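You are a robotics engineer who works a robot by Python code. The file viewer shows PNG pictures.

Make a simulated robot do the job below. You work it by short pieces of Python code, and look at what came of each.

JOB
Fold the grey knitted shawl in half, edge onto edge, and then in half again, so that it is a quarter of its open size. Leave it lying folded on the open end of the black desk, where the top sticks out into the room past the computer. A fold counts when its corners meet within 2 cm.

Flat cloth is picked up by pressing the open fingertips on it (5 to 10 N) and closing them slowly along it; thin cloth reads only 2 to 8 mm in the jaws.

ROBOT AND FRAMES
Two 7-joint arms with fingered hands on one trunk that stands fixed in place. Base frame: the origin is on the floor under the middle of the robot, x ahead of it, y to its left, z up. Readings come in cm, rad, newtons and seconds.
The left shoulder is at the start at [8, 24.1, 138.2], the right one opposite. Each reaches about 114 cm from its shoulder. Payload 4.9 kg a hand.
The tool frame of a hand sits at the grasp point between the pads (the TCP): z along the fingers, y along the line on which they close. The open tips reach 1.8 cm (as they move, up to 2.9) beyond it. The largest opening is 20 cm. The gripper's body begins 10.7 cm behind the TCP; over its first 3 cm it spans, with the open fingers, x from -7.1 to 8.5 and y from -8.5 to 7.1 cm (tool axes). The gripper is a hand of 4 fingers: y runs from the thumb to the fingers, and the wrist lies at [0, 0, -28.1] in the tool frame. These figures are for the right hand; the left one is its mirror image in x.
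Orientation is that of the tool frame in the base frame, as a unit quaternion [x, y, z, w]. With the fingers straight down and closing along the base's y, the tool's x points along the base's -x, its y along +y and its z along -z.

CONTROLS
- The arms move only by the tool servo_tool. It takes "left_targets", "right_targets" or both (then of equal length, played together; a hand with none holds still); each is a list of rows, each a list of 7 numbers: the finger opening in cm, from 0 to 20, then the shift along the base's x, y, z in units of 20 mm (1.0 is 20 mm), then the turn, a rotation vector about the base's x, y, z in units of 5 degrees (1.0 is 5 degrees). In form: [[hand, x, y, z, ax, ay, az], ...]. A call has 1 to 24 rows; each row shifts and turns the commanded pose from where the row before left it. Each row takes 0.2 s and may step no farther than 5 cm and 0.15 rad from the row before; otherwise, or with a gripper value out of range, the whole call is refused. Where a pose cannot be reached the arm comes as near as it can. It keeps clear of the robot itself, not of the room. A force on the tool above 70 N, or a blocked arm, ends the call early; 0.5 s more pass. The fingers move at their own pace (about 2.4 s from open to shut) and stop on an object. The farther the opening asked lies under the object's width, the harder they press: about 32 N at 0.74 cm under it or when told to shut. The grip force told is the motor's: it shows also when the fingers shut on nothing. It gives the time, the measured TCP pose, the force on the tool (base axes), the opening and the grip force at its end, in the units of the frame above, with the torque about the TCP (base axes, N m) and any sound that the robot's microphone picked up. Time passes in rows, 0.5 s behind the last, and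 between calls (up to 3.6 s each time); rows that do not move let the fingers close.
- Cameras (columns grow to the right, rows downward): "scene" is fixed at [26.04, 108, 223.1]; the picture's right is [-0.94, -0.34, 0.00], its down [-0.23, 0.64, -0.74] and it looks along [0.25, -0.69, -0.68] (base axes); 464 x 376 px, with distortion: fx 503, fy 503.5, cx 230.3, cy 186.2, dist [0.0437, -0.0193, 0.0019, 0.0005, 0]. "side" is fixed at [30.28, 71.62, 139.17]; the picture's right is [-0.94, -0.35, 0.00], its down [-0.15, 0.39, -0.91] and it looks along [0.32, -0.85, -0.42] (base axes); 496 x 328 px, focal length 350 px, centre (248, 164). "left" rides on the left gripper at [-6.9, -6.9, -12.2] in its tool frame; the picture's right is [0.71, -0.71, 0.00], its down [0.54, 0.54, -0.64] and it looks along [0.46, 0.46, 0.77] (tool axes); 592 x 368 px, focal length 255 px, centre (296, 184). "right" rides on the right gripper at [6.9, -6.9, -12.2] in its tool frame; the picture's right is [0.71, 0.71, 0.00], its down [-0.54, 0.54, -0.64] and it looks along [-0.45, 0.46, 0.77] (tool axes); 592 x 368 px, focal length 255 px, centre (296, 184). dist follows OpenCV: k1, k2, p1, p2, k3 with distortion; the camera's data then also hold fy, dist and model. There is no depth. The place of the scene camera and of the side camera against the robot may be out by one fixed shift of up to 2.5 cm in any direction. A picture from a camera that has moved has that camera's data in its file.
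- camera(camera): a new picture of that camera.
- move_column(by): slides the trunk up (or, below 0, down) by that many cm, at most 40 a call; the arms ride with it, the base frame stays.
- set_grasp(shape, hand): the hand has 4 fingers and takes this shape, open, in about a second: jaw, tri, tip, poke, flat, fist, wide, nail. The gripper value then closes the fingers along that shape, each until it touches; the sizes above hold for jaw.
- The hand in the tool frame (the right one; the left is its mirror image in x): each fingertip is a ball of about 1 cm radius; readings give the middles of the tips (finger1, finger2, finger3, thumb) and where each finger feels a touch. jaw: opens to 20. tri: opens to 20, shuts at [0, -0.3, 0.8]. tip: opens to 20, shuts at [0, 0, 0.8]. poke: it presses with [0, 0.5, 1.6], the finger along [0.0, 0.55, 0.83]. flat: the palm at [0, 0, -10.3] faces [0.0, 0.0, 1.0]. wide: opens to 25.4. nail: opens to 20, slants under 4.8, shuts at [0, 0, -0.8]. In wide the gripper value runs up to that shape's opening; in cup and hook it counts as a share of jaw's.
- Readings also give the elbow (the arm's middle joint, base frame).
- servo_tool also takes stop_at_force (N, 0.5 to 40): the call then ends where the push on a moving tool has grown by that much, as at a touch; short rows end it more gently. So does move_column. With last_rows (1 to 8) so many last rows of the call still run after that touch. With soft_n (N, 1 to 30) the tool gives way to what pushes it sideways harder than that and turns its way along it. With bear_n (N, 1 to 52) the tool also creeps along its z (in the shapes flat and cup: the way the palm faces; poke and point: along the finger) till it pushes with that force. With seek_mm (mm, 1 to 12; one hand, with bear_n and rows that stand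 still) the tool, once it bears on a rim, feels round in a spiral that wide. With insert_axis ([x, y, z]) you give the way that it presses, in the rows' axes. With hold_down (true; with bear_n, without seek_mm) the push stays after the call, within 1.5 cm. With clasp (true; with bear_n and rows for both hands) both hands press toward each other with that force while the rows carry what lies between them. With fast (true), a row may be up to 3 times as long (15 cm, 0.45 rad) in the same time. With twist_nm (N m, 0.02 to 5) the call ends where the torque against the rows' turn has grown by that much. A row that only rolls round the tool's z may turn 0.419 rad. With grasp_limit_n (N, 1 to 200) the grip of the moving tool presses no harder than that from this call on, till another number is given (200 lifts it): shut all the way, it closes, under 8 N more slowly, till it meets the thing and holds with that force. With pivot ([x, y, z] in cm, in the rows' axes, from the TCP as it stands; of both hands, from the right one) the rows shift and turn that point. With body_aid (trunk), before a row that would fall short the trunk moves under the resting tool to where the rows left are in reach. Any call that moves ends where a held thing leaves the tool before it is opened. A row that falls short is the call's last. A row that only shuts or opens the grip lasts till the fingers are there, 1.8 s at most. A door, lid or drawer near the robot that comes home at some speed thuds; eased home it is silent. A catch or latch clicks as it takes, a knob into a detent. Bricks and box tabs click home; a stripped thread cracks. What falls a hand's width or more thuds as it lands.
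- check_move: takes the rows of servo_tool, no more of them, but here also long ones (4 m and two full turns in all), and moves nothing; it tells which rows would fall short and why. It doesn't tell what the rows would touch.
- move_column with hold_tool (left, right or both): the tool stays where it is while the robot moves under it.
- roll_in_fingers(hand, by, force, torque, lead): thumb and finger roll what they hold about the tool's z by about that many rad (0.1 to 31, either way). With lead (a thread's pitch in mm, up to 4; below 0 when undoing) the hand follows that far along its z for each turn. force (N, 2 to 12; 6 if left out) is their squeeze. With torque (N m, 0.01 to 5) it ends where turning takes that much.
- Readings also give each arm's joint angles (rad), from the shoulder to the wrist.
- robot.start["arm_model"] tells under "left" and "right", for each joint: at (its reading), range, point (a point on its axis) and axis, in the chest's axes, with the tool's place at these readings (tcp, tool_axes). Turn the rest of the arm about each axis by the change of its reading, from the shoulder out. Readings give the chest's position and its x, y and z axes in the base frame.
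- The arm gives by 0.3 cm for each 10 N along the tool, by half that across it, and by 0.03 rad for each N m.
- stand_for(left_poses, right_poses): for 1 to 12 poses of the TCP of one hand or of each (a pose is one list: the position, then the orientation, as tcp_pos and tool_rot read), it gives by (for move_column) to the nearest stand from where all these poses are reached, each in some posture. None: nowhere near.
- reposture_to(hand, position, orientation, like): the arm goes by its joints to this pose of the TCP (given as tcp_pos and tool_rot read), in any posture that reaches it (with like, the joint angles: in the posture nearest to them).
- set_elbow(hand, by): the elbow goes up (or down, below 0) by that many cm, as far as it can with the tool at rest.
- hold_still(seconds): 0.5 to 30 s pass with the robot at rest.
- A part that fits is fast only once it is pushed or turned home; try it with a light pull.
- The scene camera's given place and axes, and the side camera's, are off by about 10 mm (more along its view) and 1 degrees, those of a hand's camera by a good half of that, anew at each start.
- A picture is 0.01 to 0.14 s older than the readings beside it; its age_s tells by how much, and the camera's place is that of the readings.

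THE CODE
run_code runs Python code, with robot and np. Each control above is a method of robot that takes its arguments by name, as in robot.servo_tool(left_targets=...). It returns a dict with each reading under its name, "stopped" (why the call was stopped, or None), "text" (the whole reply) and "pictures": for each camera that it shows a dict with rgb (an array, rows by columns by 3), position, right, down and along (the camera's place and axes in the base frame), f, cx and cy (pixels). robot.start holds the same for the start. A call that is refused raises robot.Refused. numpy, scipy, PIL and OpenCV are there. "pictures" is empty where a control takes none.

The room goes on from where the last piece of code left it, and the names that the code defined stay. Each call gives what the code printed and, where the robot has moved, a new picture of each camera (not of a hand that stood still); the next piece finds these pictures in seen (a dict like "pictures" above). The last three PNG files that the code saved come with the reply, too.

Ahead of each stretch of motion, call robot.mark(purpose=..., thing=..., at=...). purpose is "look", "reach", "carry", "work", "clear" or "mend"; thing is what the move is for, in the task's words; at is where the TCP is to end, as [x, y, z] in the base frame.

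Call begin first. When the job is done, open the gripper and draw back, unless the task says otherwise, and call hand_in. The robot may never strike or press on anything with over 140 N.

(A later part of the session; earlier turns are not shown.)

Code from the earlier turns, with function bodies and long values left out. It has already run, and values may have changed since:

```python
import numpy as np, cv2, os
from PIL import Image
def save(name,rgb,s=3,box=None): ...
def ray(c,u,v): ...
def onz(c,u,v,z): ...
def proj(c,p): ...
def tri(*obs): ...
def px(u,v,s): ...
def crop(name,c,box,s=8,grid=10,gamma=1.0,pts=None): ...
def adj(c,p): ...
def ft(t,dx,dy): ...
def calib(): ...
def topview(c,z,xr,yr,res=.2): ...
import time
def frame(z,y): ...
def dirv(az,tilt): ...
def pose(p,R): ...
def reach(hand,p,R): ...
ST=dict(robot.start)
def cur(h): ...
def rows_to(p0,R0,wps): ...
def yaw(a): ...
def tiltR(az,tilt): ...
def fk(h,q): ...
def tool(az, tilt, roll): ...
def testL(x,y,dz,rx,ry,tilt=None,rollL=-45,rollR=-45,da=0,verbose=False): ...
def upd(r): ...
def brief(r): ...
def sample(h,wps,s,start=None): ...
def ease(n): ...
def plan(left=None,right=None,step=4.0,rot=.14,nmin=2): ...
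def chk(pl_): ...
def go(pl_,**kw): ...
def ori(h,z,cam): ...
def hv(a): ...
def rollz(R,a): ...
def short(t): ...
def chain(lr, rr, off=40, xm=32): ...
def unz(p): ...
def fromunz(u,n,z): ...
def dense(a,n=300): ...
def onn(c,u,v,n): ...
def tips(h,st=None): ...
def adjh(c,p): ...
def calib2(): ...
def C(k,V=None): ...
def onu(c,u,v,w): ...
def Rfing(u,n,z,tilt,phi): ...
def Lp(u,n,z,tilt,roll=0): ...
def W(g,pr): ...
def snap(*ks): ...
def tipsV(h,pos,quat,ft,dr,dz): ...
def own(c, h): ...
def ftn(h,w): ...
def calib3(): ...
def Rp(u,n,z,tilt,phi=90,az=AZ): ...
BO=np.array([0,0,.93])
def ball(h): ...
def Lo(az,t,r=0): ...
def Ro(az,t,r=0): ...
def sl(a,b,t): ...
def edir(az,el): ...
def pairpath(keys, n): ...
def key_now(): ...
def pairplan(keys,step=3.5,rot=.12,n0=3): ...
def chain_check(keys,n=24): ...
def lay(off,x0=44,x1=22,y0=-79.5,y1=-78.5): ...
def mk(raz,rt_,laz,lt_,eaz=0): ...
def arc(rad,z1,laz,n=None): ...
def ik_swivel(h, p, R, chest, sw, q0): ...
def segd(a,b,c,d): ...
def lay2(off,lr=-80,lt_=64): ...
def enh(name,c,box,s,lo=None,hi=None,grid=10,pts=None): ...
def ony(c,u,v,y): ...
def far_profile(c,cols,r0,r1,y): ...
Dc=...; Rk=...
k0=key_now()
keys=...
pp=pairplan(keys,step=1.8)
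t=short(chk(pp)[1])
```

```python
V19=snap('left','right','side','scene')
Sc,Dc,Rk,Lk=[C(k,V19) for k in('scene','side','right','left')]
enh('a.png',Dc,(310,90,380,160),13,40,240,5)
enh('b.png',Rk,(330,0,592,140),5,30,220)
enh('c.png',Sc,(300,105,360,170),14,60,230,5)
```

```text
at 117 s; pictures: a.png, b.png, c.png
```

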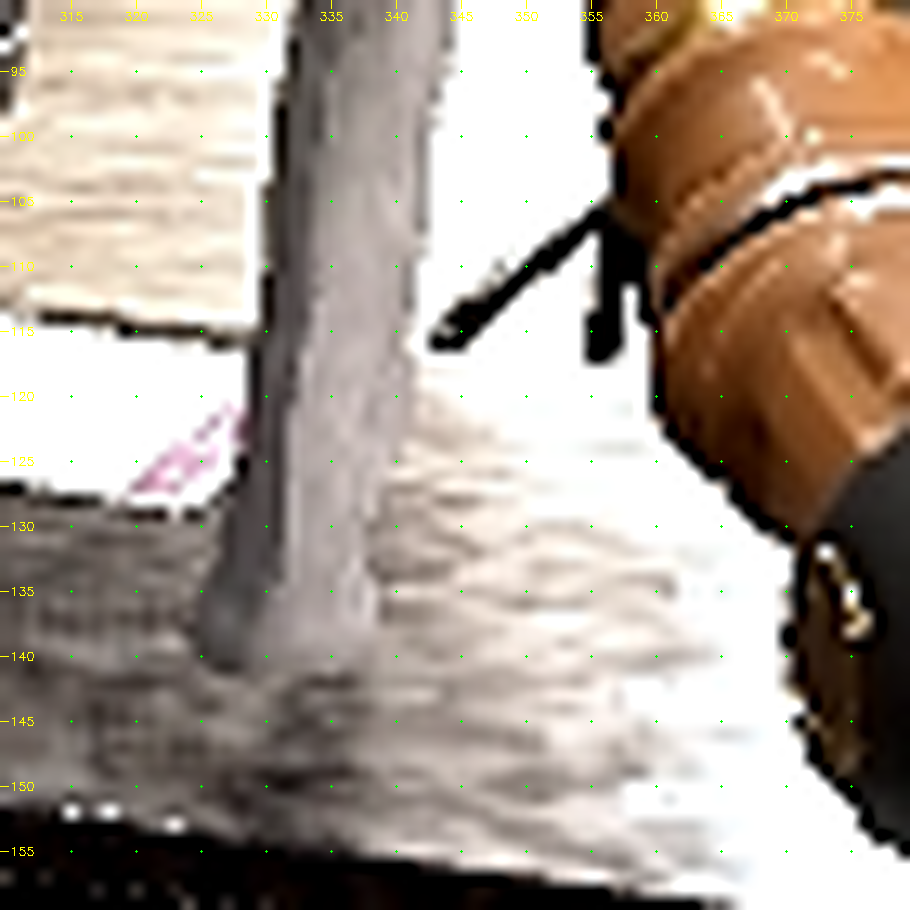

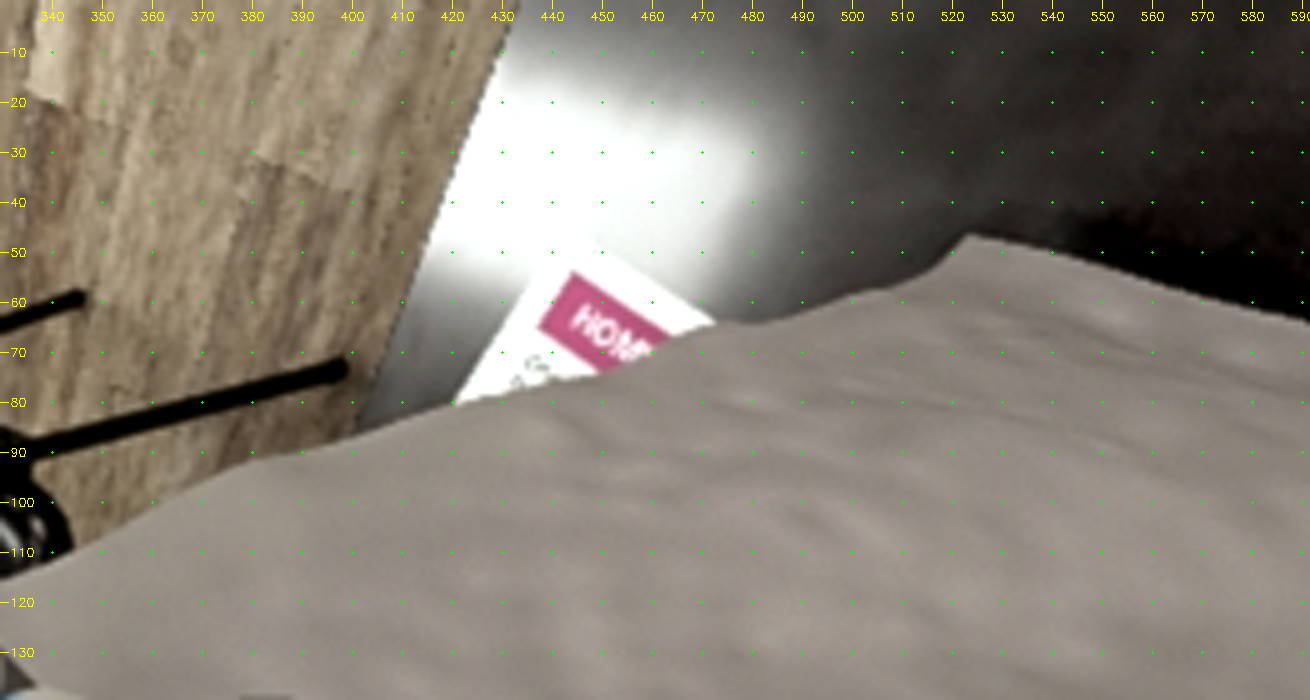

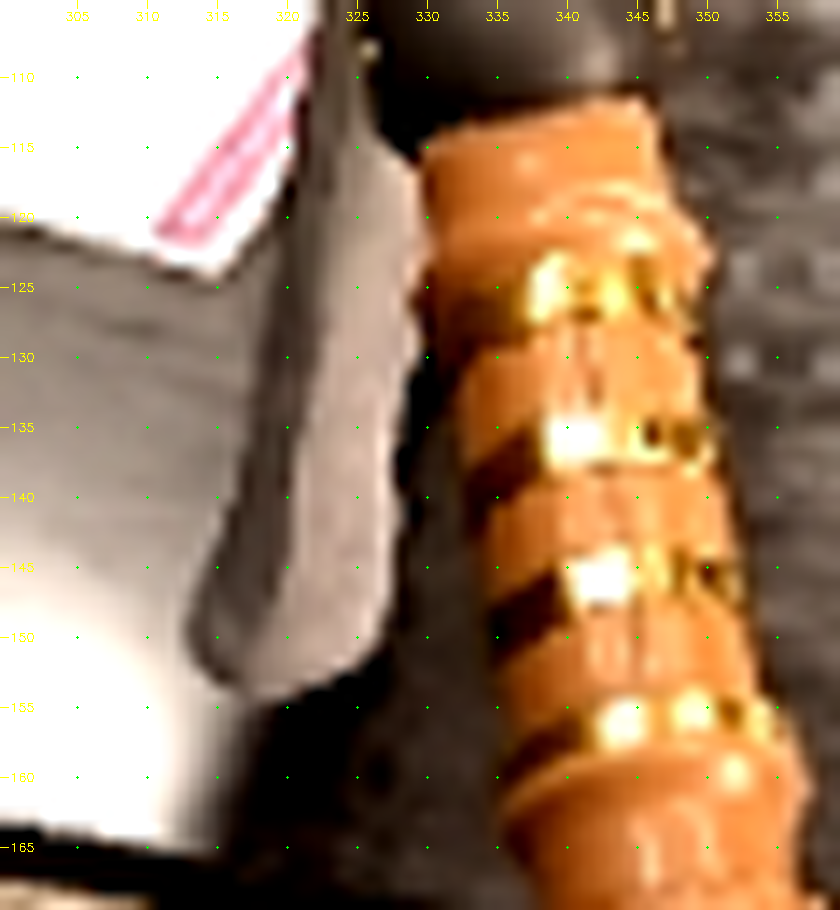

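```python
for z in(77.5,78.5,79.5):print(z,[onz(Rk,u,v,z) for u,v in[(523,46.5),(560,55.5),(590,63.5)]])
print('kink',[onz(Rk,513,55,z) for z in(80,81.5,83)],'tube',tri((Dc,331,141),(Sc,319,154.3)),'corner',tri((Dc,341,122.5),(Rk,523,46.5)))
def simstrip(profiles,gaps,flare=35,c=2.5,mu=.3,drag=0.,tau=.1,n=16,L=42.):
    # batch of planar strips; x points along the travel; returns the hem's lead over the row 3 up (negative = trailing)
    B=len(profiles);l=L/n;g=981.;dt=2.5e-4;EI=c**3*g;m=l
    X=np.zeros((B,n+1,2));X[:,:,1]=(L+np.array(gaps))[:,None]-np.arange(n+1)*l;V=np.zeros_like(X)
    k0_=np.zeros(n-1);k0_[-1]=np.radians(flare)*(1+.5*l**3*g/EI*.5);top0=X[:,0].copy();f1=np.zeros((B,2));f2=f1.copy()
    T=max(len(p) for p in profiles)*.2+.9;pre=1.0;ks=.25*m/dt**2
    cum=np.array([np.vstack([[0,0],np.cumsum(p,0)]+[np.sum(p,0)]*(60-len(p))) for p in profiles])
    for it in range(int((T+pre)/dt)):
        t=it*dt-pre
        if t>0:
            a=(np.floor(t/.1)*.1+.1)/.2;i=int(a+1e-9);aim=cum[:,i]+(cum[:,i+1]-cum[:,i])*(a-i);f1+=(aim-f1)*dt/tau;f2+=(f1-f2)*dt/tau
        X[:,0]=top0+f2;E=X[:,1:]-X[:,:-1];d=np.linalg.norm(E,axis=2,keepdims=True);e=E/d;nr=np.stack([-e[...,1],e[...,0]],-1)
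        F=np.zeros_like(X);F[:,:,1]-=m*g;dv=V[:,1:]-V[:,:-1]
        ten=(ks*(d-l)+.1*m/dt*(dv*e).sum(-1,keepdims=True))*e;F[:,:-1]+=ten;F[:,1:]-=ten
        ang=np.arctan2((e[:,1:]*nr[:,:-1]).sum(-1),(e[:,1:]*e[:,:-1]).sum(-1));w=(dv*nr).sum(-1)/l
        M=EI/l*((ang-k0_)+.02*(w[:,1:]-w[:,:-1]));Q=np.zeros((B,n));Q[:,1:]-=M;Q[:,:-1]+=M
        f=Q[...,None]*nr/l;F[:,1:]+=f;F[:,:-1]-=f
        F-=m*V*(8 if t<0 else .8+drag*np.linalg.norm(V,axis=2,keepdims=True))
        pen=np.maximum(0,-X[...,1]);Nn=np.maximum(0,.3*ks*pen-(pen>0)*.2*m/dt*V[...,1]);F[...,1]+=Nn
        F[...,0]-=np.clip(m*V[...,0]/dt*.5,-mu*Nn,mu*Nn)
        V+=F/m*dt;V[:,0]=0;X+=V*dt
    return X
def prof(dx,dz):return np.c_[dx,-np.array(dz)]
PR={'slow':prof([1.5]*8+[2]*8,[.25]*8+[.6,1,1.5,2,2,2,2,2]),
'brisk':prof([4.9,4.6,3.9,3.6,3.6,3.6,2],[.3,1.8,3,3.4,3.4,3.4,2]),
'brisk2':prof([4.9,4.3,3.6,3.6,3.6,3.6,2],[.9,2.5,3.4,3.4,3.4,3.4,2]),
'fast':prof([9,8,6,4],[1,5,7,5]),'fast2':prof([9,9,6,3],[.5,4,8,6]),'fast3':prof([12,10,5],[1.5,8,9]),'fast4':prof([8,8,7,4],[2,6,7,5])}
gaps=[0.5,1.5,2.5,3.5,4.5]
t0=time.time()
for fl,dr,tau in[(30,0,.1),(45,0,.1),(45,.02,.1),(45,0,.06)]:
    X=simstrip([p for p in PR.values() for g in gaps],gaps*len(PR),fl,drag=dr,tau=tau)
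    lead=(X[:,-1,0]-X[:,-2,0]).reshape(len(PR),-1);print(fl,dr,tau,{k:''.join('o' if v<-2 else 'T' for v in l_) for k,l_ in zip(PR,lead)},time.time()-t0)
```

```text
77.5 [array([  46.65, -116.63,   77.5 ]), array([  46.4 , -112.13,   77.5 ]), array([  46.28, -108.87,   77.5 ])]
78.5 [array([  46.45, -116.38,   78.5 ]), array([  46.2 , -111.98,   78.5 ]), array([  46.09, -108.78,   78.5 ])]
79.5 [array([  46.25, -116.14,   79.5 ]), array([  46.01, -111.82,   79.5 ]), array([  45.9 , -108.69,   79.5 ])]
kink [array([  47.41, -116.5 ,   80.  ]), array([  47.07, -116.12,   81.5 ]), array([  46.73, -115.74,   83.  ])] tube (array([ 46.4, -75.3,  81.4]), [0.01, 0.01]) corner (array([  46.6, -116.7,   77.3]), [0.11, 0.11])
30 0 0.1 {'slow': 'ooTTT', 'brisk': 'oooTT', 'brisk2': 'ooooo', 'fast': 'ooooo', 'fast2': 'ooooo', 'fast3': 'ooooo', 'fast4': 'ooooo'} 13.377657175064087
45 0 0.1 {'slow': 'oTTTT', 'brisk': 'ooTTo', 'brisk2': 'oooTT', 'fast': 'ooooo', 'fast2': 'ooooo', 'fast3': 'ooooo', 'fast4': 'ooooo'} 26.717737674713135
45 0.02 0.1 {'slow': 'oTTTT', 'brisk': 'ooTTT', 'brisk2': 'oooTT', 'fast': 'ooooo', 'fast2': 'ooooo', 'fast3': 'ooooo', 'fast4': 'ooooo'} 39.59574580192566
45 0 0.06 {'slow': 'oTTTT', 'brisk': 'ooToT', 'brisk2': 'oooTT', 'fast': 'ooooo', 'fast2': 'ooooo', 'fast3': 'ooooo', 'fast4': 'ooooo'} 52.00633645057678
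at 117 s; pictures: none, as the robot has not moved
```

```python
import inspect
V=snap('left','right','side','scene')
save('a.png',V['side']['rgb'],2)
save('b.png',V['scene']['rgb'],2)
im=np.vstack([V['left']['rgb'],V['right']['rgb']]);save('c.png',im,1.5)
print(key_now()[:4]); print({k:v for k,v in ST.items() if k not in('text','pictures')})
```

```text
(array([ 47.27, -81.36, 119.2 ]), np.float64(269.3335467387905), np.float64(3.1202095004395285), np.float64(31.775439323301306))
{'stopped': None, 't': 114.1, 'left_tcp_pos': [47.05, -80.46, 119.25], 'left_tool_rot': [0.196, 0.701, -0.597, 0.338], 'left_ft_force': [-0.8, -0.4, -0.6], 'left_wrist_torque': [0.0, 0.02, -0.04], 'left_gripper_width': 0.0, 'left_finger_force': 18.1, 'left_shape': 'jaw', 'left_fingertips': [[-1.66, 0.28, 0.9], [-0.7, 1.29, 0.95], [0.87, -0.09, 0.74], [-0.05, -0.73, 0.93]], 'left_joint angles': [-1.197, 1.642, 0.099, 0.401, 0.223, -0.55, 2.056], 'left_elbow': [24.71, -16.89, 106.07], 'right_tcp_pos': [46.81, -112.34, 121.47], 'right_tool_rot': [0.291, 0.842, -0.408, 0.201], 'right_ft_force': [0.3, 1.0, -1.3], 'right_wrist_torque': [0.02, 0.0, 0.01], 'right_gripper_width': 0.0, 'right_finger_force': 18.4, 'right_shape': 'jaw', 'right_fingertips': [[0.99, -0.17, 0.82], [-0.86, 1.01, 0.75], [-1.65, 0.2, 1.05], [-0.08, -1.13, 0.88]], 'right_joint angles': [1.264, 1.803, -0.579, 0.663, 0.291, -1.497, -1.881], 'right_elbow': [23.15, -63.97, 112.81], 'trunk travel left (down, up)': [-1.0, 83.0], 'chest position': [0.36, -0.58, 98.94], 'chest axes': [[1.0, 0.0, -0.003], [0.0, 1.0, 0.0058], [0.003, -0.0058, 1.0]], 'arm_model': {'left': {'at': [-0.63862, 1.35612, 1.11684, 1.58755, -1.33605, -2.01551, 0.72588], 'range': [[-1.8675, 1.8675], [-1.15192, 2.16421], [-2.56563, 2.56563], [0.03491, 2.56563], [-2.86234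, 2.86234], [-2.00713, 2.00713], [-3.00197, 3.00197]], 'point': [[7.22, 24.4, 11.03], [7.28, 24.38, 0.0], [17.82, 16.56, -2.78], [44.93, 1.08, -7.5], [56.09, 7.65, -2.6], [72.8, 26.64, 9.57], [72.86, 26.61, 2.57]], 'axis': [[-0.0052, 0.0021, 1.0], [-0.5961, -0.8029, -0.0014], [-0.7856, 0.5828, 0.2077], [-0.1123, -0.4644, 0.8785], [-0.5952, -0.6765, -0.4337], [0.7477, -0.6639, 0.0094], [-0.0096, 0.0034, 0.9999]], 'slides': [False, False, False, False, False, False, False], 'tcp': [73.07, 26.54, -18.5], 'tool_axes': [[-1.0, 0.0001, -0.0096], [0.0002, 1.0, -0.0034], [0.0096, -0.0034, -0.9999]]}, 'right': {'at': [0.99449, 1.27828, -1.13499, 1.67866, 1.29364, -2.01603, -1.01665], 'range': [[-1.8675, 1.8675], [-1.15192, 2.16421], [-2.56563, 2.56563], [0.03491, 2.56563], [-2.86234, 2.86234], [-2.00713, 2.00713], [-3.00197, 3.00197]], 'point': [[7.22, -23.78, 11.13], [7.28, -23.81, 0.1], [14.3, -34.59, -3.71], [34.09, -58.11, -10.91], [46.69, -54.95, -6.14], [68.12, -41.56, 6.1], [68.18, -41.59, -0.9]], 'axis': [[0.0052, -0.0021, -1.0], [-0.8385, -0.5449, -0.0032], [0.5232, -0.8035, -0.284], [-0.2161, -0.4475, 0.8678], [0.7632, 0.4769, 0.436], [0.5265, -0.8501, 0.0082], [0.0093, -0.0038, -0.9999]], 'slides': [False, False, False, False, False, False, False], 'tcp': [68.38, -41.67, -21.97], 'tool_axes': [[-1.0, -0.0003, -0.0093], [-0.0003, 1.0, -0.0038], [0.0093, -0.0038, -0.9999]]}}, "left joints allow a turn about the tool's z of": [5.411, -1.047], "right joints allow a turn about the tool's z of": [2.967, -1.222], 'left_mean force': [-0.06, 0.1, 0.12], 'right_mean force': [0.64, 0.12, 2.82], 'left hand out of reach, approached as far as the arm can': 'row 1'}
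at 117 s; pictures: a.png, b.png, c.png
```

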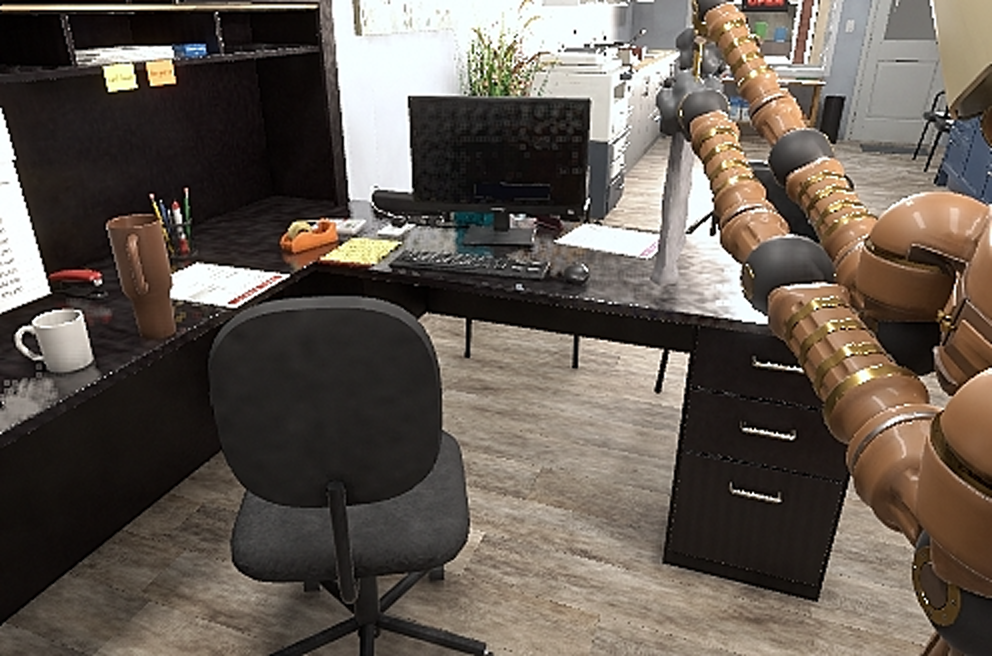

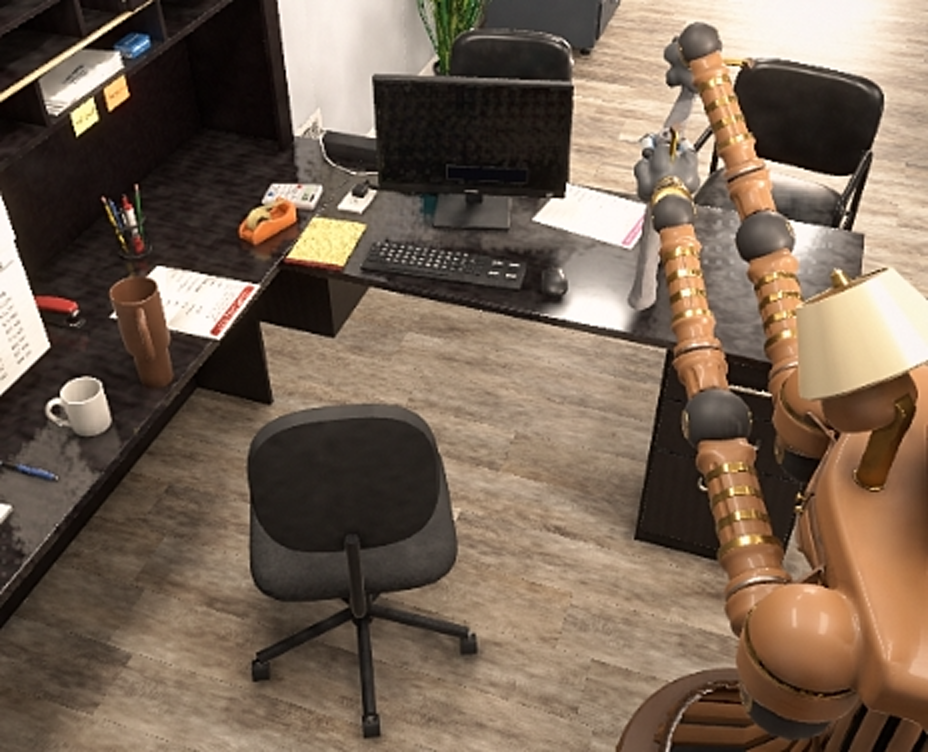

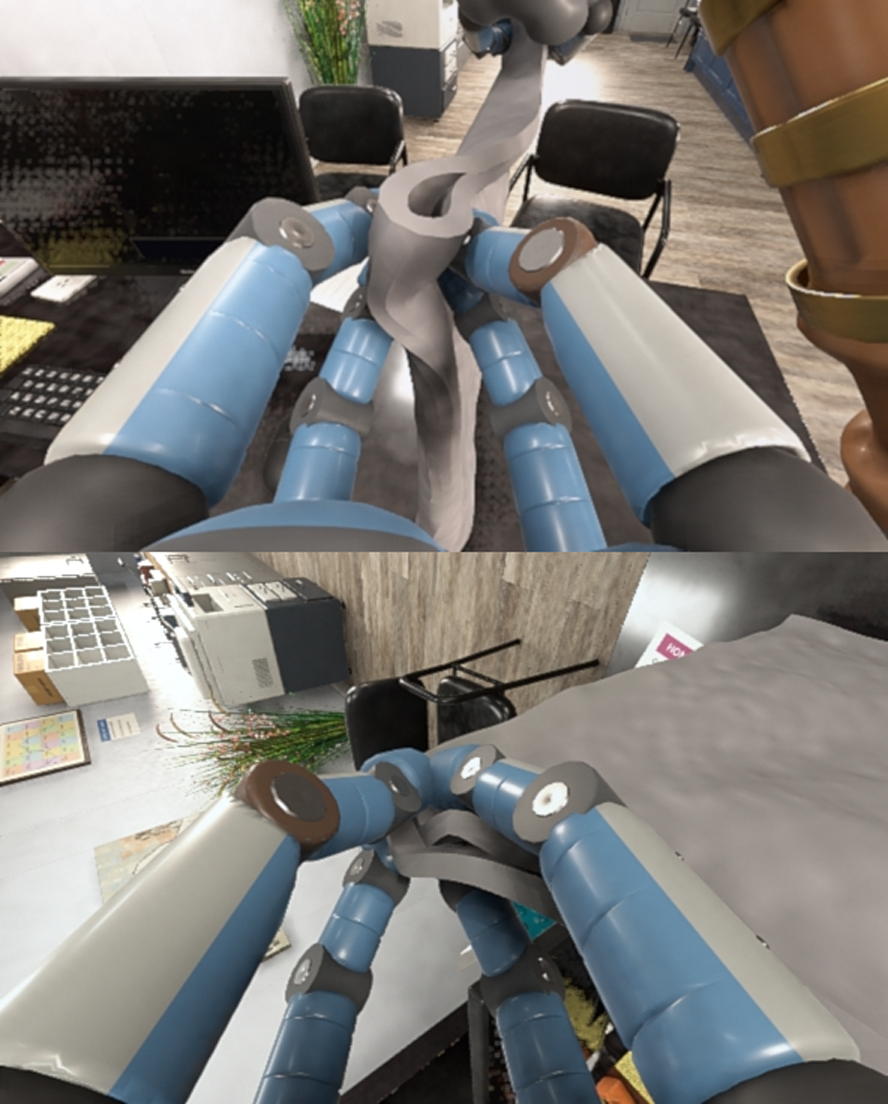

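```python
import time
profs={'A':([9,8,6,3,1],[1,5,7,6,3]),'B':([8,8,7,3,1],[2,6,7,5,3]),'C':([7,8,6,3,1],[1.5,6,7,5,3]),'D':([9,7,5,3,1],[2,7,7,4,2])}
P=[];G=[];names=[]
for k,(dx,dz) in profs.items():
    for g in (0.7,1.3,3,4.5):
        P.append(np.c_[dx,-np.array(dz)].astype(float));G.append(g);names.append((k,g))
t0=time.time()
X=simstrip(P,G,flare=35)
print(time.time()-t0)
for nm,x in zip(names,X):
    print(nm,'top',x[0].round(1),'hem',x[-1].round(1),'lead',(x[-1,0]-x[-4,0]).round(1),'n on desk',(x[:,1]<.3).sum())
```

```text
5.601428747177124
('A', 0.7) top [27.  20.7] hem [ 8.8 -0. ] lead -7.9 n on desk 9
('A', 1.3) top [27.  21.3] hem [10. -0.] lead -7.9 n on desk 8
('A', 3) top [27. 23.] hem [12.3 -0. ] lead -7.9 n on desk 8
('A', 4.5) top [27.  24.5] hem [14.1 -0. ] lead -7.9 n on desk 7
('B', 0.7) top [27.  19.7] hem [ 5.6 -0. ] lead -7.9 n on desk 9
('B', 1.3) top [27.  20.3] hem [ 6.2 -0. ] lead -7.9 n on desk 9
('B', 3) top [27. 22.] hem [ 9.3 -0. ] lead -7.9 n on desk 8
('B', 4.5) top [27.  23.5] hem [11.4 -0. ] lead -7.9 n on desk 7
('C', 0.7) top [25.  20.2] hem [ 4. -0.] lead -7.9 n on desk 9
('C', 1.3) top [25.  20.8] hem [ 5. -0.] lead -7.9 n on desk 9
('C', 3) top [25.  22.5] hem [ 7.9 -0. ] lead -7.9 n on desk 8
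('C', 4.5) top [25. 24.] hem [ 9.9 -0. ] lead -7.9 n on desk 7
('D', 0.7) top [25.  20.7] hem [ 3.5 -0. ] lead -7.9 n on desk 9
('D', 1.3) top [25.  21.3] hem [ 4.6 -0. ] lead -7.9 n on desk 8
('D', 3) top [25. 23.] hem [ 7.4 -0. ] lead -7.9 n on desk 8
('D', 4.5) top [25.  24.5] hem [ 9.5 -0. ] lead -7.9 n on desk 7
at 117 s; pictures: none, as the robot has not moved
```

```python
k0=key_now()
def keyrows(keys):
    Lw=[(0,np.array(k[0],float)-k[4].apply(BO),k[4]) for k in keys]
    Rw=[(0,np.array(k[0],float)+k[3]*edir(k[1],k[2])-k[5].apply(BO),k[5]) for k in keys]
    return {'left_targets':rows_to(*cur('left'),Lw),'right_targets':rows_to(*cur('right'),Rw)}
SW=[([39.0,-81.5,117.2],269.5,5.2,31.4,Lo(-85,86),Ro(-85,49)),
    ([31.3,-81.6,110.6],269.8,4.5,31.3,Lo(-93,84),Ro(-87,45)),
    ([25.6,-81.7,103.6],270,3.5,31.3,Lo(-100,82),Ro(-88,42)),
    ([22.4,-81.7,99.2],270,2.8,31.4,Lo(-104,81),Ro(-89,41)),
    ([21.0,-81.7,97.0],270,2.4,31.5,Lo(-106,80),Ro(-90,40))]
pp=keyrows(SW)
for k,v in pp.items(): print(k);print(np.round(v,2))
print(chk(pp))
```

```text
left_targets
[[ 0.   -4.07 -0.06 -0.99  0.12  0.05 -1.78]
 [ 0.   -3.79 -0.05 -3.28  0.4   0.01 -1.6 ]
 [ 0.   -2.79 -0.06 -3.48  0.4  -0.05 -1.4 ]
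 [ 0.   -1.57 -0.01 -2.19  0.2  -0.04 -0.8 ]
 [ 0.   -0.68 -0.01 -1.09  0.19 -0.05 -0.4 ]]
right_targets
[[ 0.   -4.07  0.13 -0.41  1.01  0.15 -0.4 ]
 [ 0.   -3.75 -0.04 -3.47  0.8   0.06 -0.4 ]
 [ 0.   -2.79 -0.09 -3.76  0.6   0.03 -0.2 ]
 [ 0.   -1.59 -0.07 -2.38  0.2   0.01 -0.2 ]
 [ 0.   -0.69 -0.06 -1.2   0.2   0.   -0.2 ]]
(5, 'every row is in reach\nleft fingertips at the last pose, as now bent (base frame): [[22.1, -82.0, 97.7], [22.1, -81.9, 96.3], [20.1, -81.1, 96.2], [20.2, -81.4, 97.3]]\nright fingertips at the last pose, as now bent (base frame): [[20.2, -112.7, 98.1], [22.4, -113.0, 98.4], [22.3, -114.1, 98.9], [20.3, -113.8, 98.9]]')
at 117 s; pictures: scene, side
```

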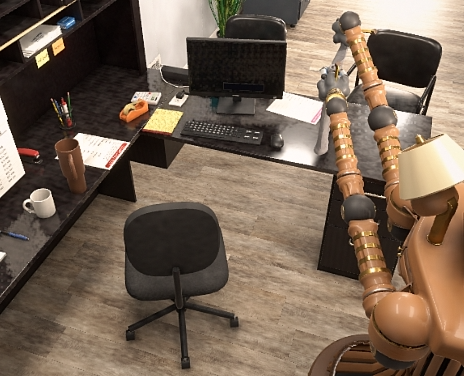

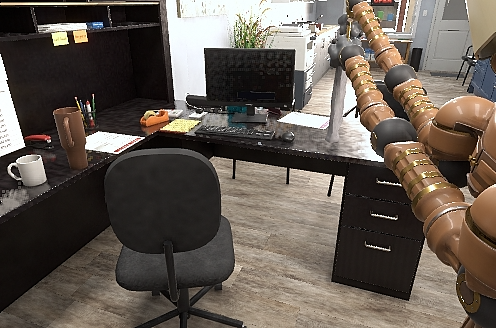

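```python
robot.mark(purpose='work',thing='grey knitted shawl',at=[21.0,-81.0,97.0])
r=go(pp,fast=True)
print(key_now()[:4])
V=snap('left','right','side','scene')
enh('a.png',C('scene',V),(270,60,440,200),6)
enh('b.png',C('side',V),(280,70,440,190),6)
im=np.vstack([V['left']['rgb'],V['right']['rgb']]);save('c.png',im,1.5)
```

```text
stopped: None t 118.6
left [21.41, -80.56, 97.02] F [-0.1, -1.1, -0.9] w 0.0 grip 17.9 q [-1.346, 1.15, 0.084, 0.962, 0.677, -0.892, 1.71] elb [17.7, -17.15, 84.6]
right [20.87, -112.78, 99.18] F [0.1, 0.2, 0.3] w 0.0 grip 17.4 q [1.686, 1.351, -0.513, 1.255, 0.38, -1.791, -1.929] elb [5.18, -68.4, 92.79]
left joints allow a turn about the tool's z of: [5.061, -1.396] | right joints allow a turn about the tool's z of: [1.222, -1.222] | trunk travel left (down, up): [-1.0, 83.0] | chest position: [0.06, -0.69, 99.01]
(array([ 21.16, -81.44,  96.87]), np.float64(269.47712383051015), np.float64(2.867120865348173), np.float64(31.975593932816157))
at 119 s; pictures: scene, right, left, side, a.png, b.png, c.png
```

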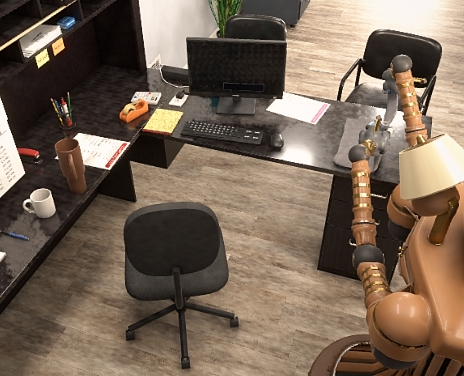

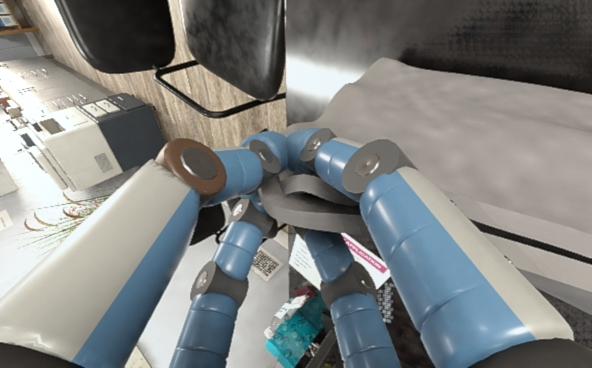

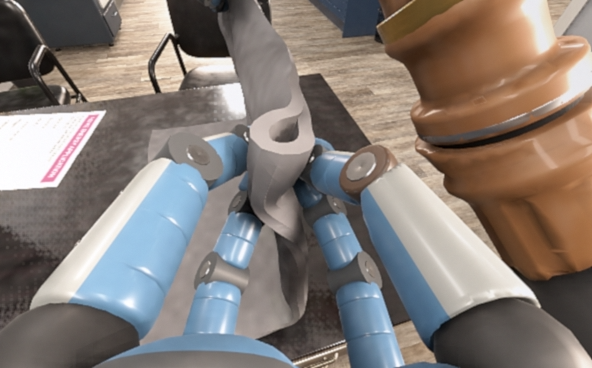

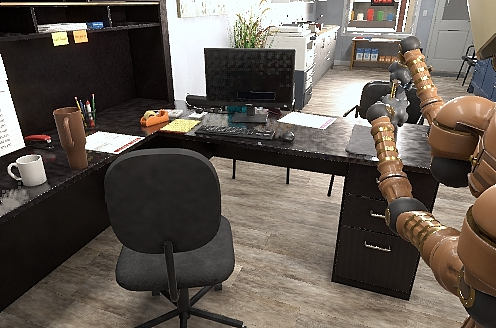

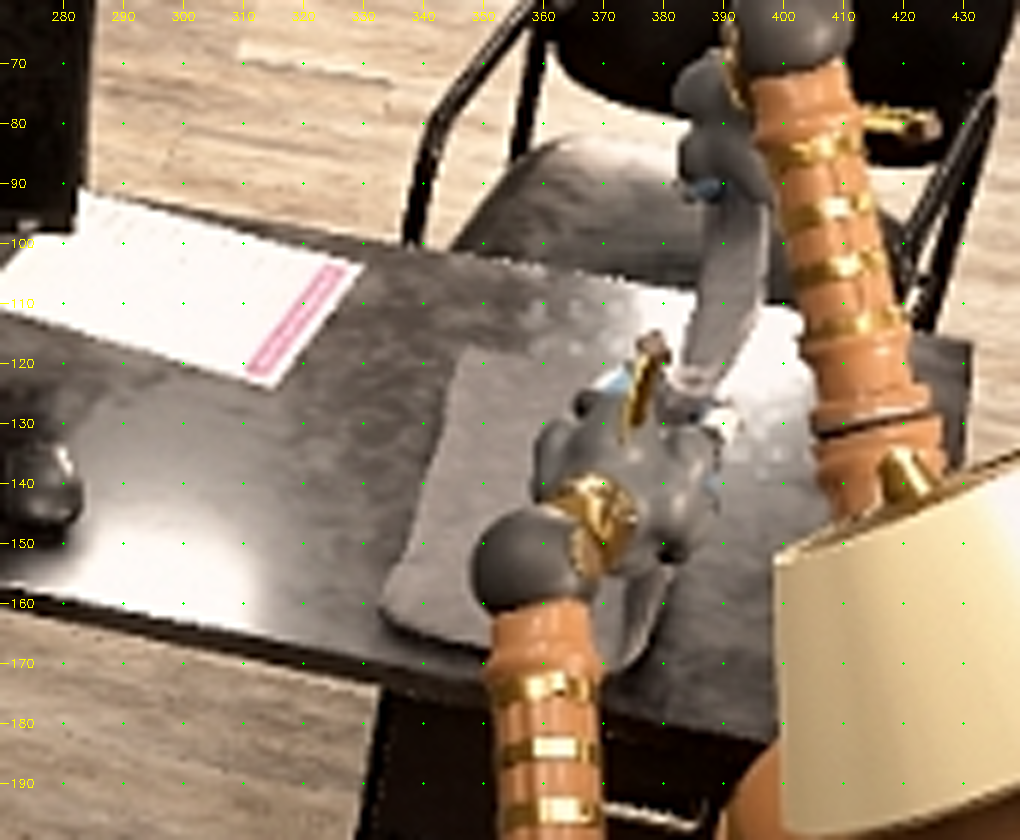

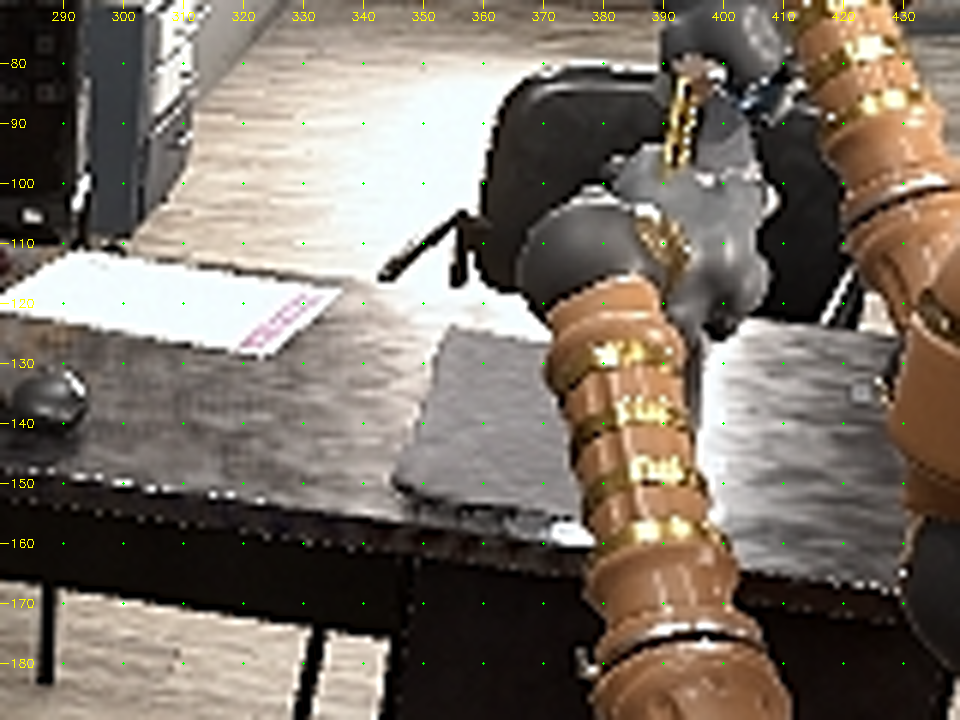

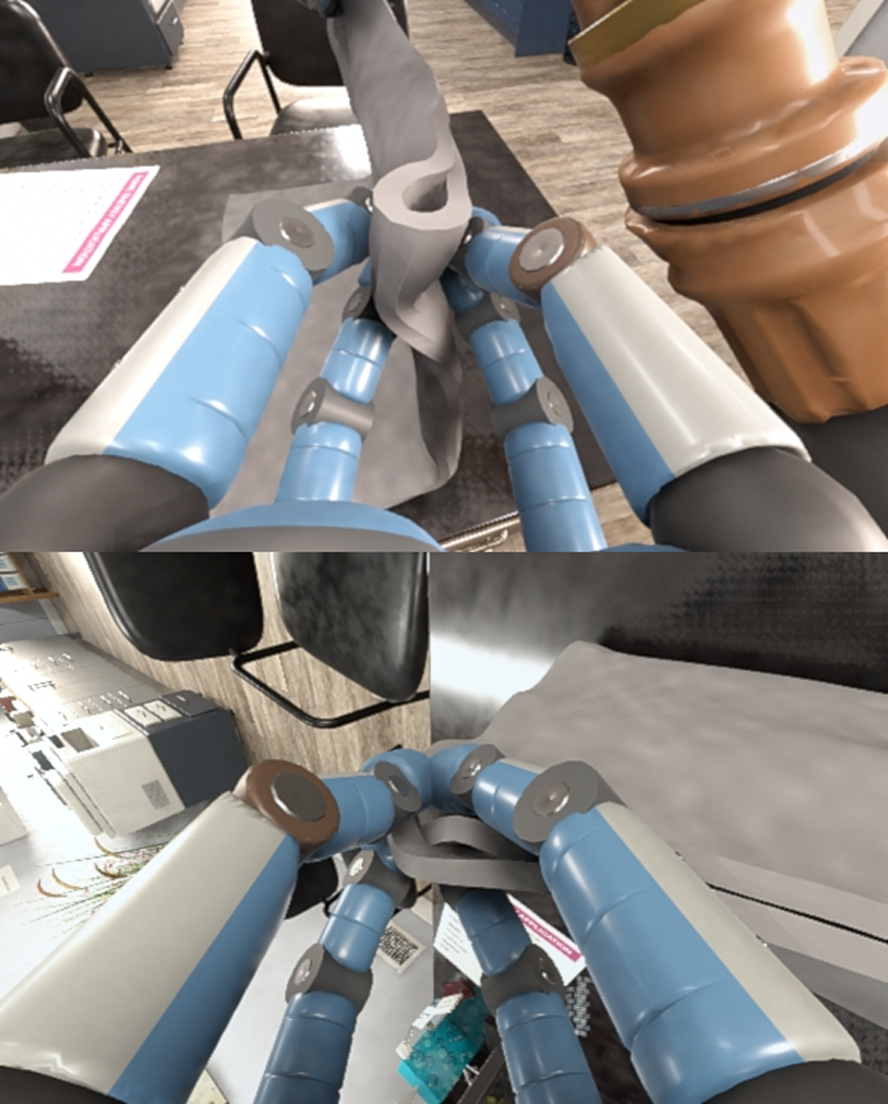

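```python
V1=V
cl=C('left',V);cs=C('scene',V);cd=C('side',V);cr=C('right',V)
enh('a.png',cl,(130,105,270,185),8,lo=60,hi=190)
enh('b.png',cs,(325,108,390,178),14,lo=40,hi=190,grid=5)
enh('c.png',cd,(338,115,385,165),18,lo=40,hi=190,grid=5)
print(far_profile(cl,range(154,236,5),118,136,-116).round(2))
```

```text
[[ 154.    129.08   39.16 -116.     78.2 ]
 [ 159.    128.75   38.29 -116.     78.11]
 [ 164.    128.67   37.43 -116.     77.97]
 [ 169.    127.84   36.5  -116.     77.99]
 [ 174.    127.23   35.59 -116.     77.96]
 [ 179.    126.49   34.65 -116.     77.96]
 [ 184.    126.39   33.76 -116.     77.82]
 [ 189.    125.71   32.81 -116.     77.81]
 [ 194.    125.21   31.87 -116.     77.76]
 [ 199.    124.38   30.9  -116.     77.78]
 [ 204.    123.53   29.93 -116.     77.81]
 [ 209.    122.67   28.94 -116.     77.83]
 [ 214.    128.49   28.31 -116.     76.29]
 [ 219.    133.5    27.59 -116.     74.87]
 [ 224.    132.36   26.54 -116.     74.96]
 [ 229.    132.31   25.53 -116.     74.78]
 [ 234.    133.49   24.56 -116.     74.28]]
at 119 s; pictures: a.png, b.png, c.png
```

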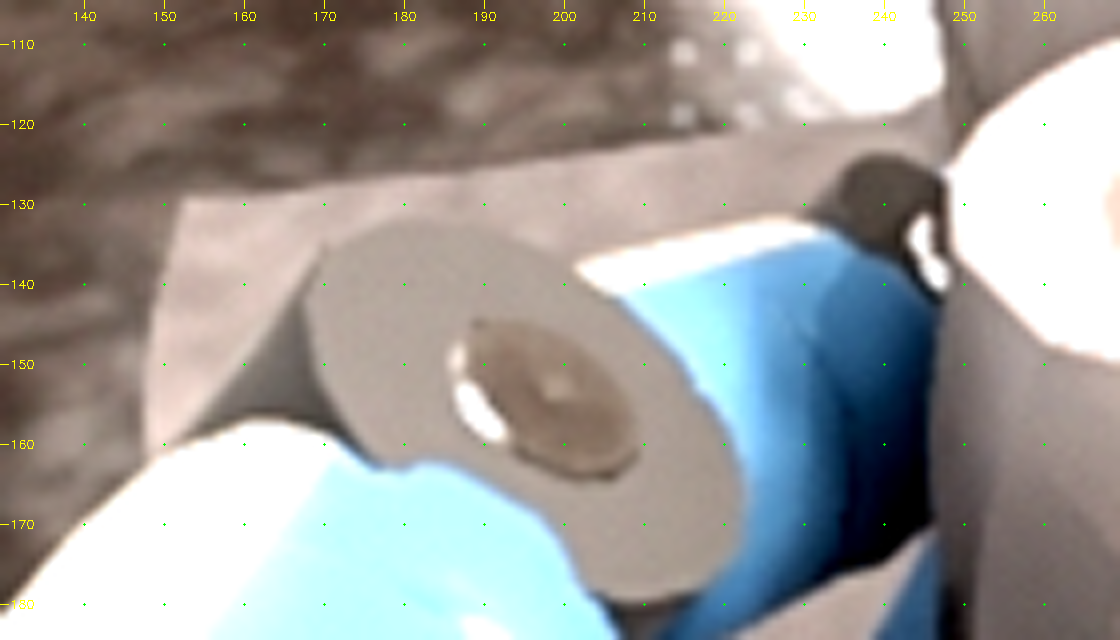

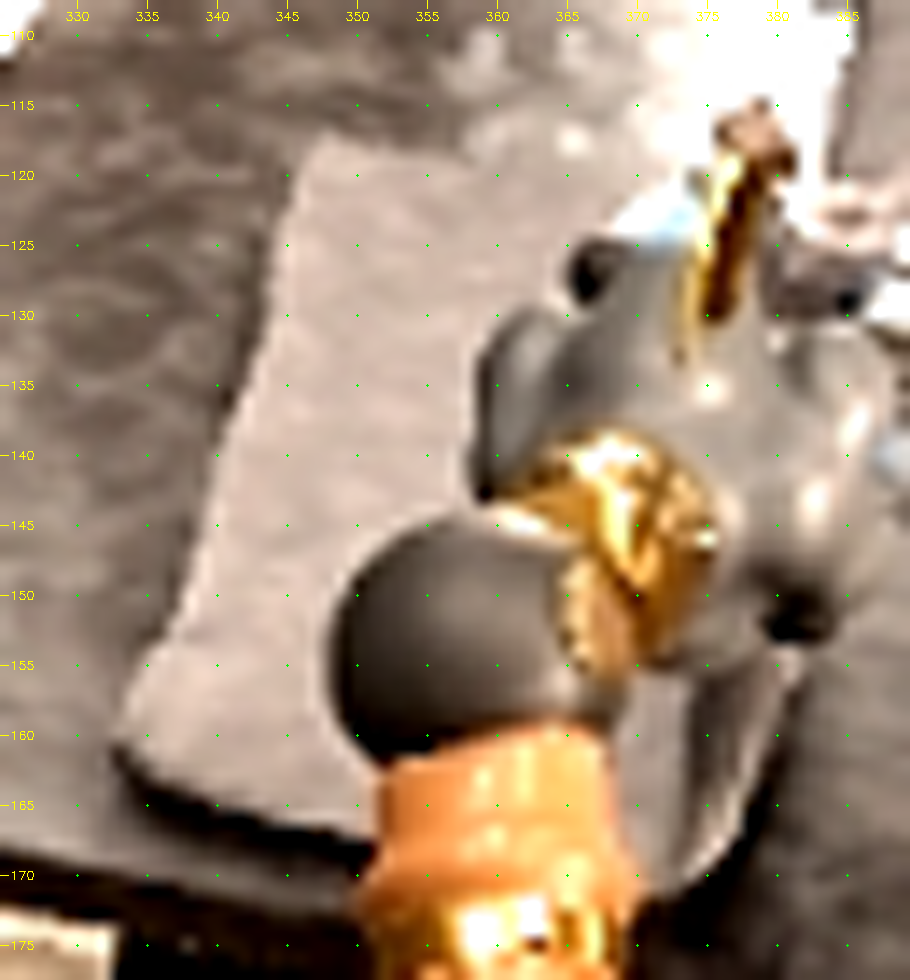

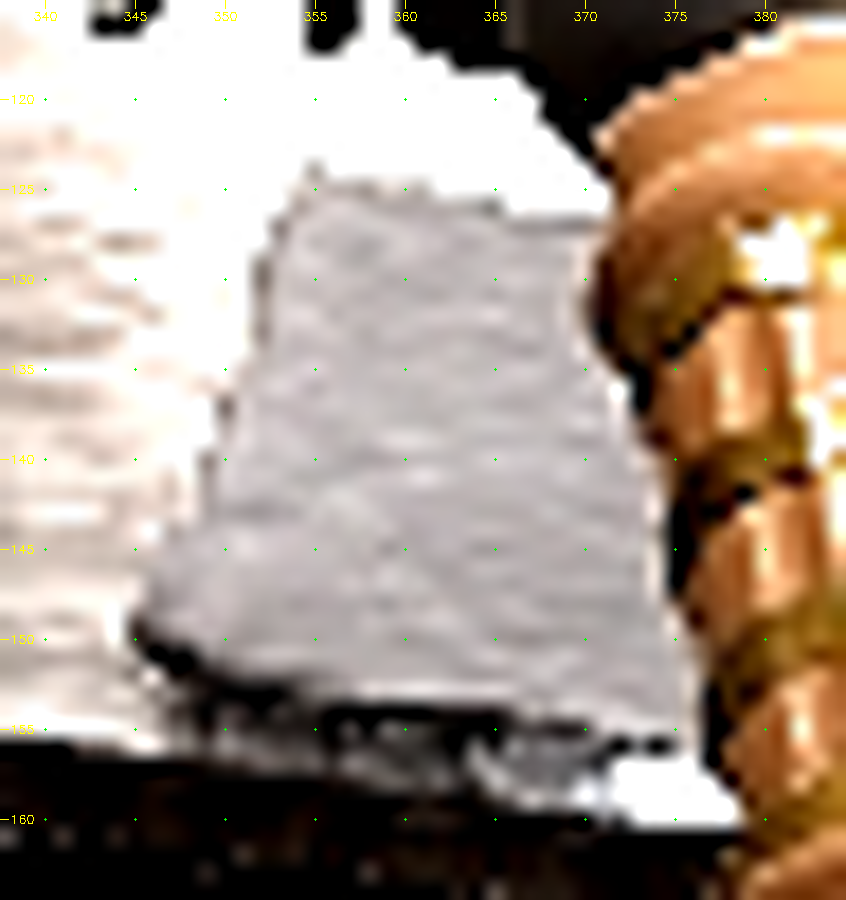

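```python
print(tri((cl,152.3,129.2),(cs,347,117.2),(cd,354.7,124.4)))
for z in (77.0,77.5,78):print(z,onz(cl,152.3,129.2,z),onz(cs,347,117.2,z),onz(cd,354.7,124.4,z))
print(tri((cs,332.7,160.5),(cd,345,149)))
for z in (77,78,79):print(z,onz(cs,332.7,160.5,z),onz(cd,345,149,z))
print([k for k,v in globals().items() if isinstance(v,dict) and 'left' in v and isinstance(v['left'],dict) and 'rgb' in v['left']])
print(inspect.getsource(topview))
```

```text
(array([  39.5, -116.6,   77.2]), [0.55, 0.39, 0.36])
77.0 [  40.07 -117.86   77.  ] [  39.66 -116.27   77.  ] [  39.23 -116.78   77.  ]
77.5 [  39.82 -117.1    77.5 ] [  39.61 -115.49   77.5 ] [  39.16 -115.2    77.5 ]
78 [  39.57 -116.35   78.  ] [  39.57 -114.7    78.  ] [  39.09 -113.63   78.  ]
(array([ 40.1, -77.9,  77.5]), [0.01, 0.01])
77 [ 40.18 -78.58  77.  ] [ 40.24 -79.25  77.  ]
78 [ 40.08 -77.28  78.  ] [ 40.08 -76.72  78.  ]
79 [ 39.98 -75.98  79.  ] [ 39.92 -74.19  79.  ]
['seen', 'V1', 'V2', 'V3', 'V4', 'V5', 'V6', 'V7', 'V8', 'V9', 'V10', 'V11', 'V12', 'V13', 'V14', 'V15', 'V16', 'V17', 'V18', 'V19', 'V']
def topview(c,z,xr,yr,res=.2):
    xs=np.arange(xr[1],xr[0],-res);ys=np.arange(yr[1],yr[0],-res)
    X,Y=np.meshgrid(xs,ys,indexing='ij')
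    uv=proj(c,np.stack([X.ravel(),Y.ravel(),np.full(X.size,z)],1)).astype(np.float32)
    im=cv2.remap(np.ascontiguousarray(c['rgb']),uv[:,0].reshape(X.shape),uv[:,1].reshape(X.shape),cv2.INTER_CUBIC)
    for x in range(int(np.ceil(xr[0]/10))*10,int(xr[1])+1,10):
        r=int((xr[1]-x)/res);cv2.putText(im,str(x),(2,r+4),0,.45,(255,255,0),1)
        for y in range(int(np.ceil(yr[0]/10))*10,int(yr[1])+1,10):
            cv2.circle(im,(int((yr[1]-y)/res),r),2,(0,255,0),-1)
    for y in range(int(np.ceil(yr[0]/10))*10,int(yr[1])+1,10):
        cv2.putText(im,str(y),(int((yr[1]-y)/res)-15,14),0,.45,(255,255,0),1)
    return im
at 119 s; pictures: none, as the robot has not moved
```

```python
VA=V
for n in ['V13','V14','V15','V16','V17','V18','V19']:
    v=globals()[n];print(n,list(v.keys()),np.round(v['left']['position'],1))
ims=[]
for n in ['V14','V15','V16','V17','V18','VA']:
    v=globals()[n]
    if 'scene' in v:
        a=v['scene']['rgb'][100:185,315:400].astype(np.float32);a=np.clip((a-40)/150*255,0,255).astype(np.uint8)
        a=cv2.resize(a,None,fx=5,fy=5,interpolation=cv2.INTER_CUBIC);cv2.putText(a,n,(5,20),0,.7,(255,255,0),2);ims.append(a)
while len(ims)<6:ims.append(np.zeros_like(ims[0]))
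Image.fromarray(np.vstack([np.hstack(ims[:3]),np.hstack(ims[3:6])])).save('a.png')
```

```text
V13 ['left', 'right', 'side', 'scene'] [ 43.9 -67.3 136.9]
V14 ['left', 'right', 'side', 'scene'] [ 41.2 -68.6 128.3]
V15 ['left', 'right', 'side', 'scene'] [ 23.4 -70.1 106.9]
V16 ['left', 'right', 'side', 'scene'] [ 16.8 -71.6 107.3]
V17 ['left', 'right', 'side', 'scene'] [ 34.8 -68.9 121.8]
V18 ['left', 'right', 'side', 'scene'] [ 36.9 -68.8 124. ]
V19 ['left', 'right', 'side', 'scene'] [ 44.2 -69.3 129.6]
at 119 s; pictures: a.png
```

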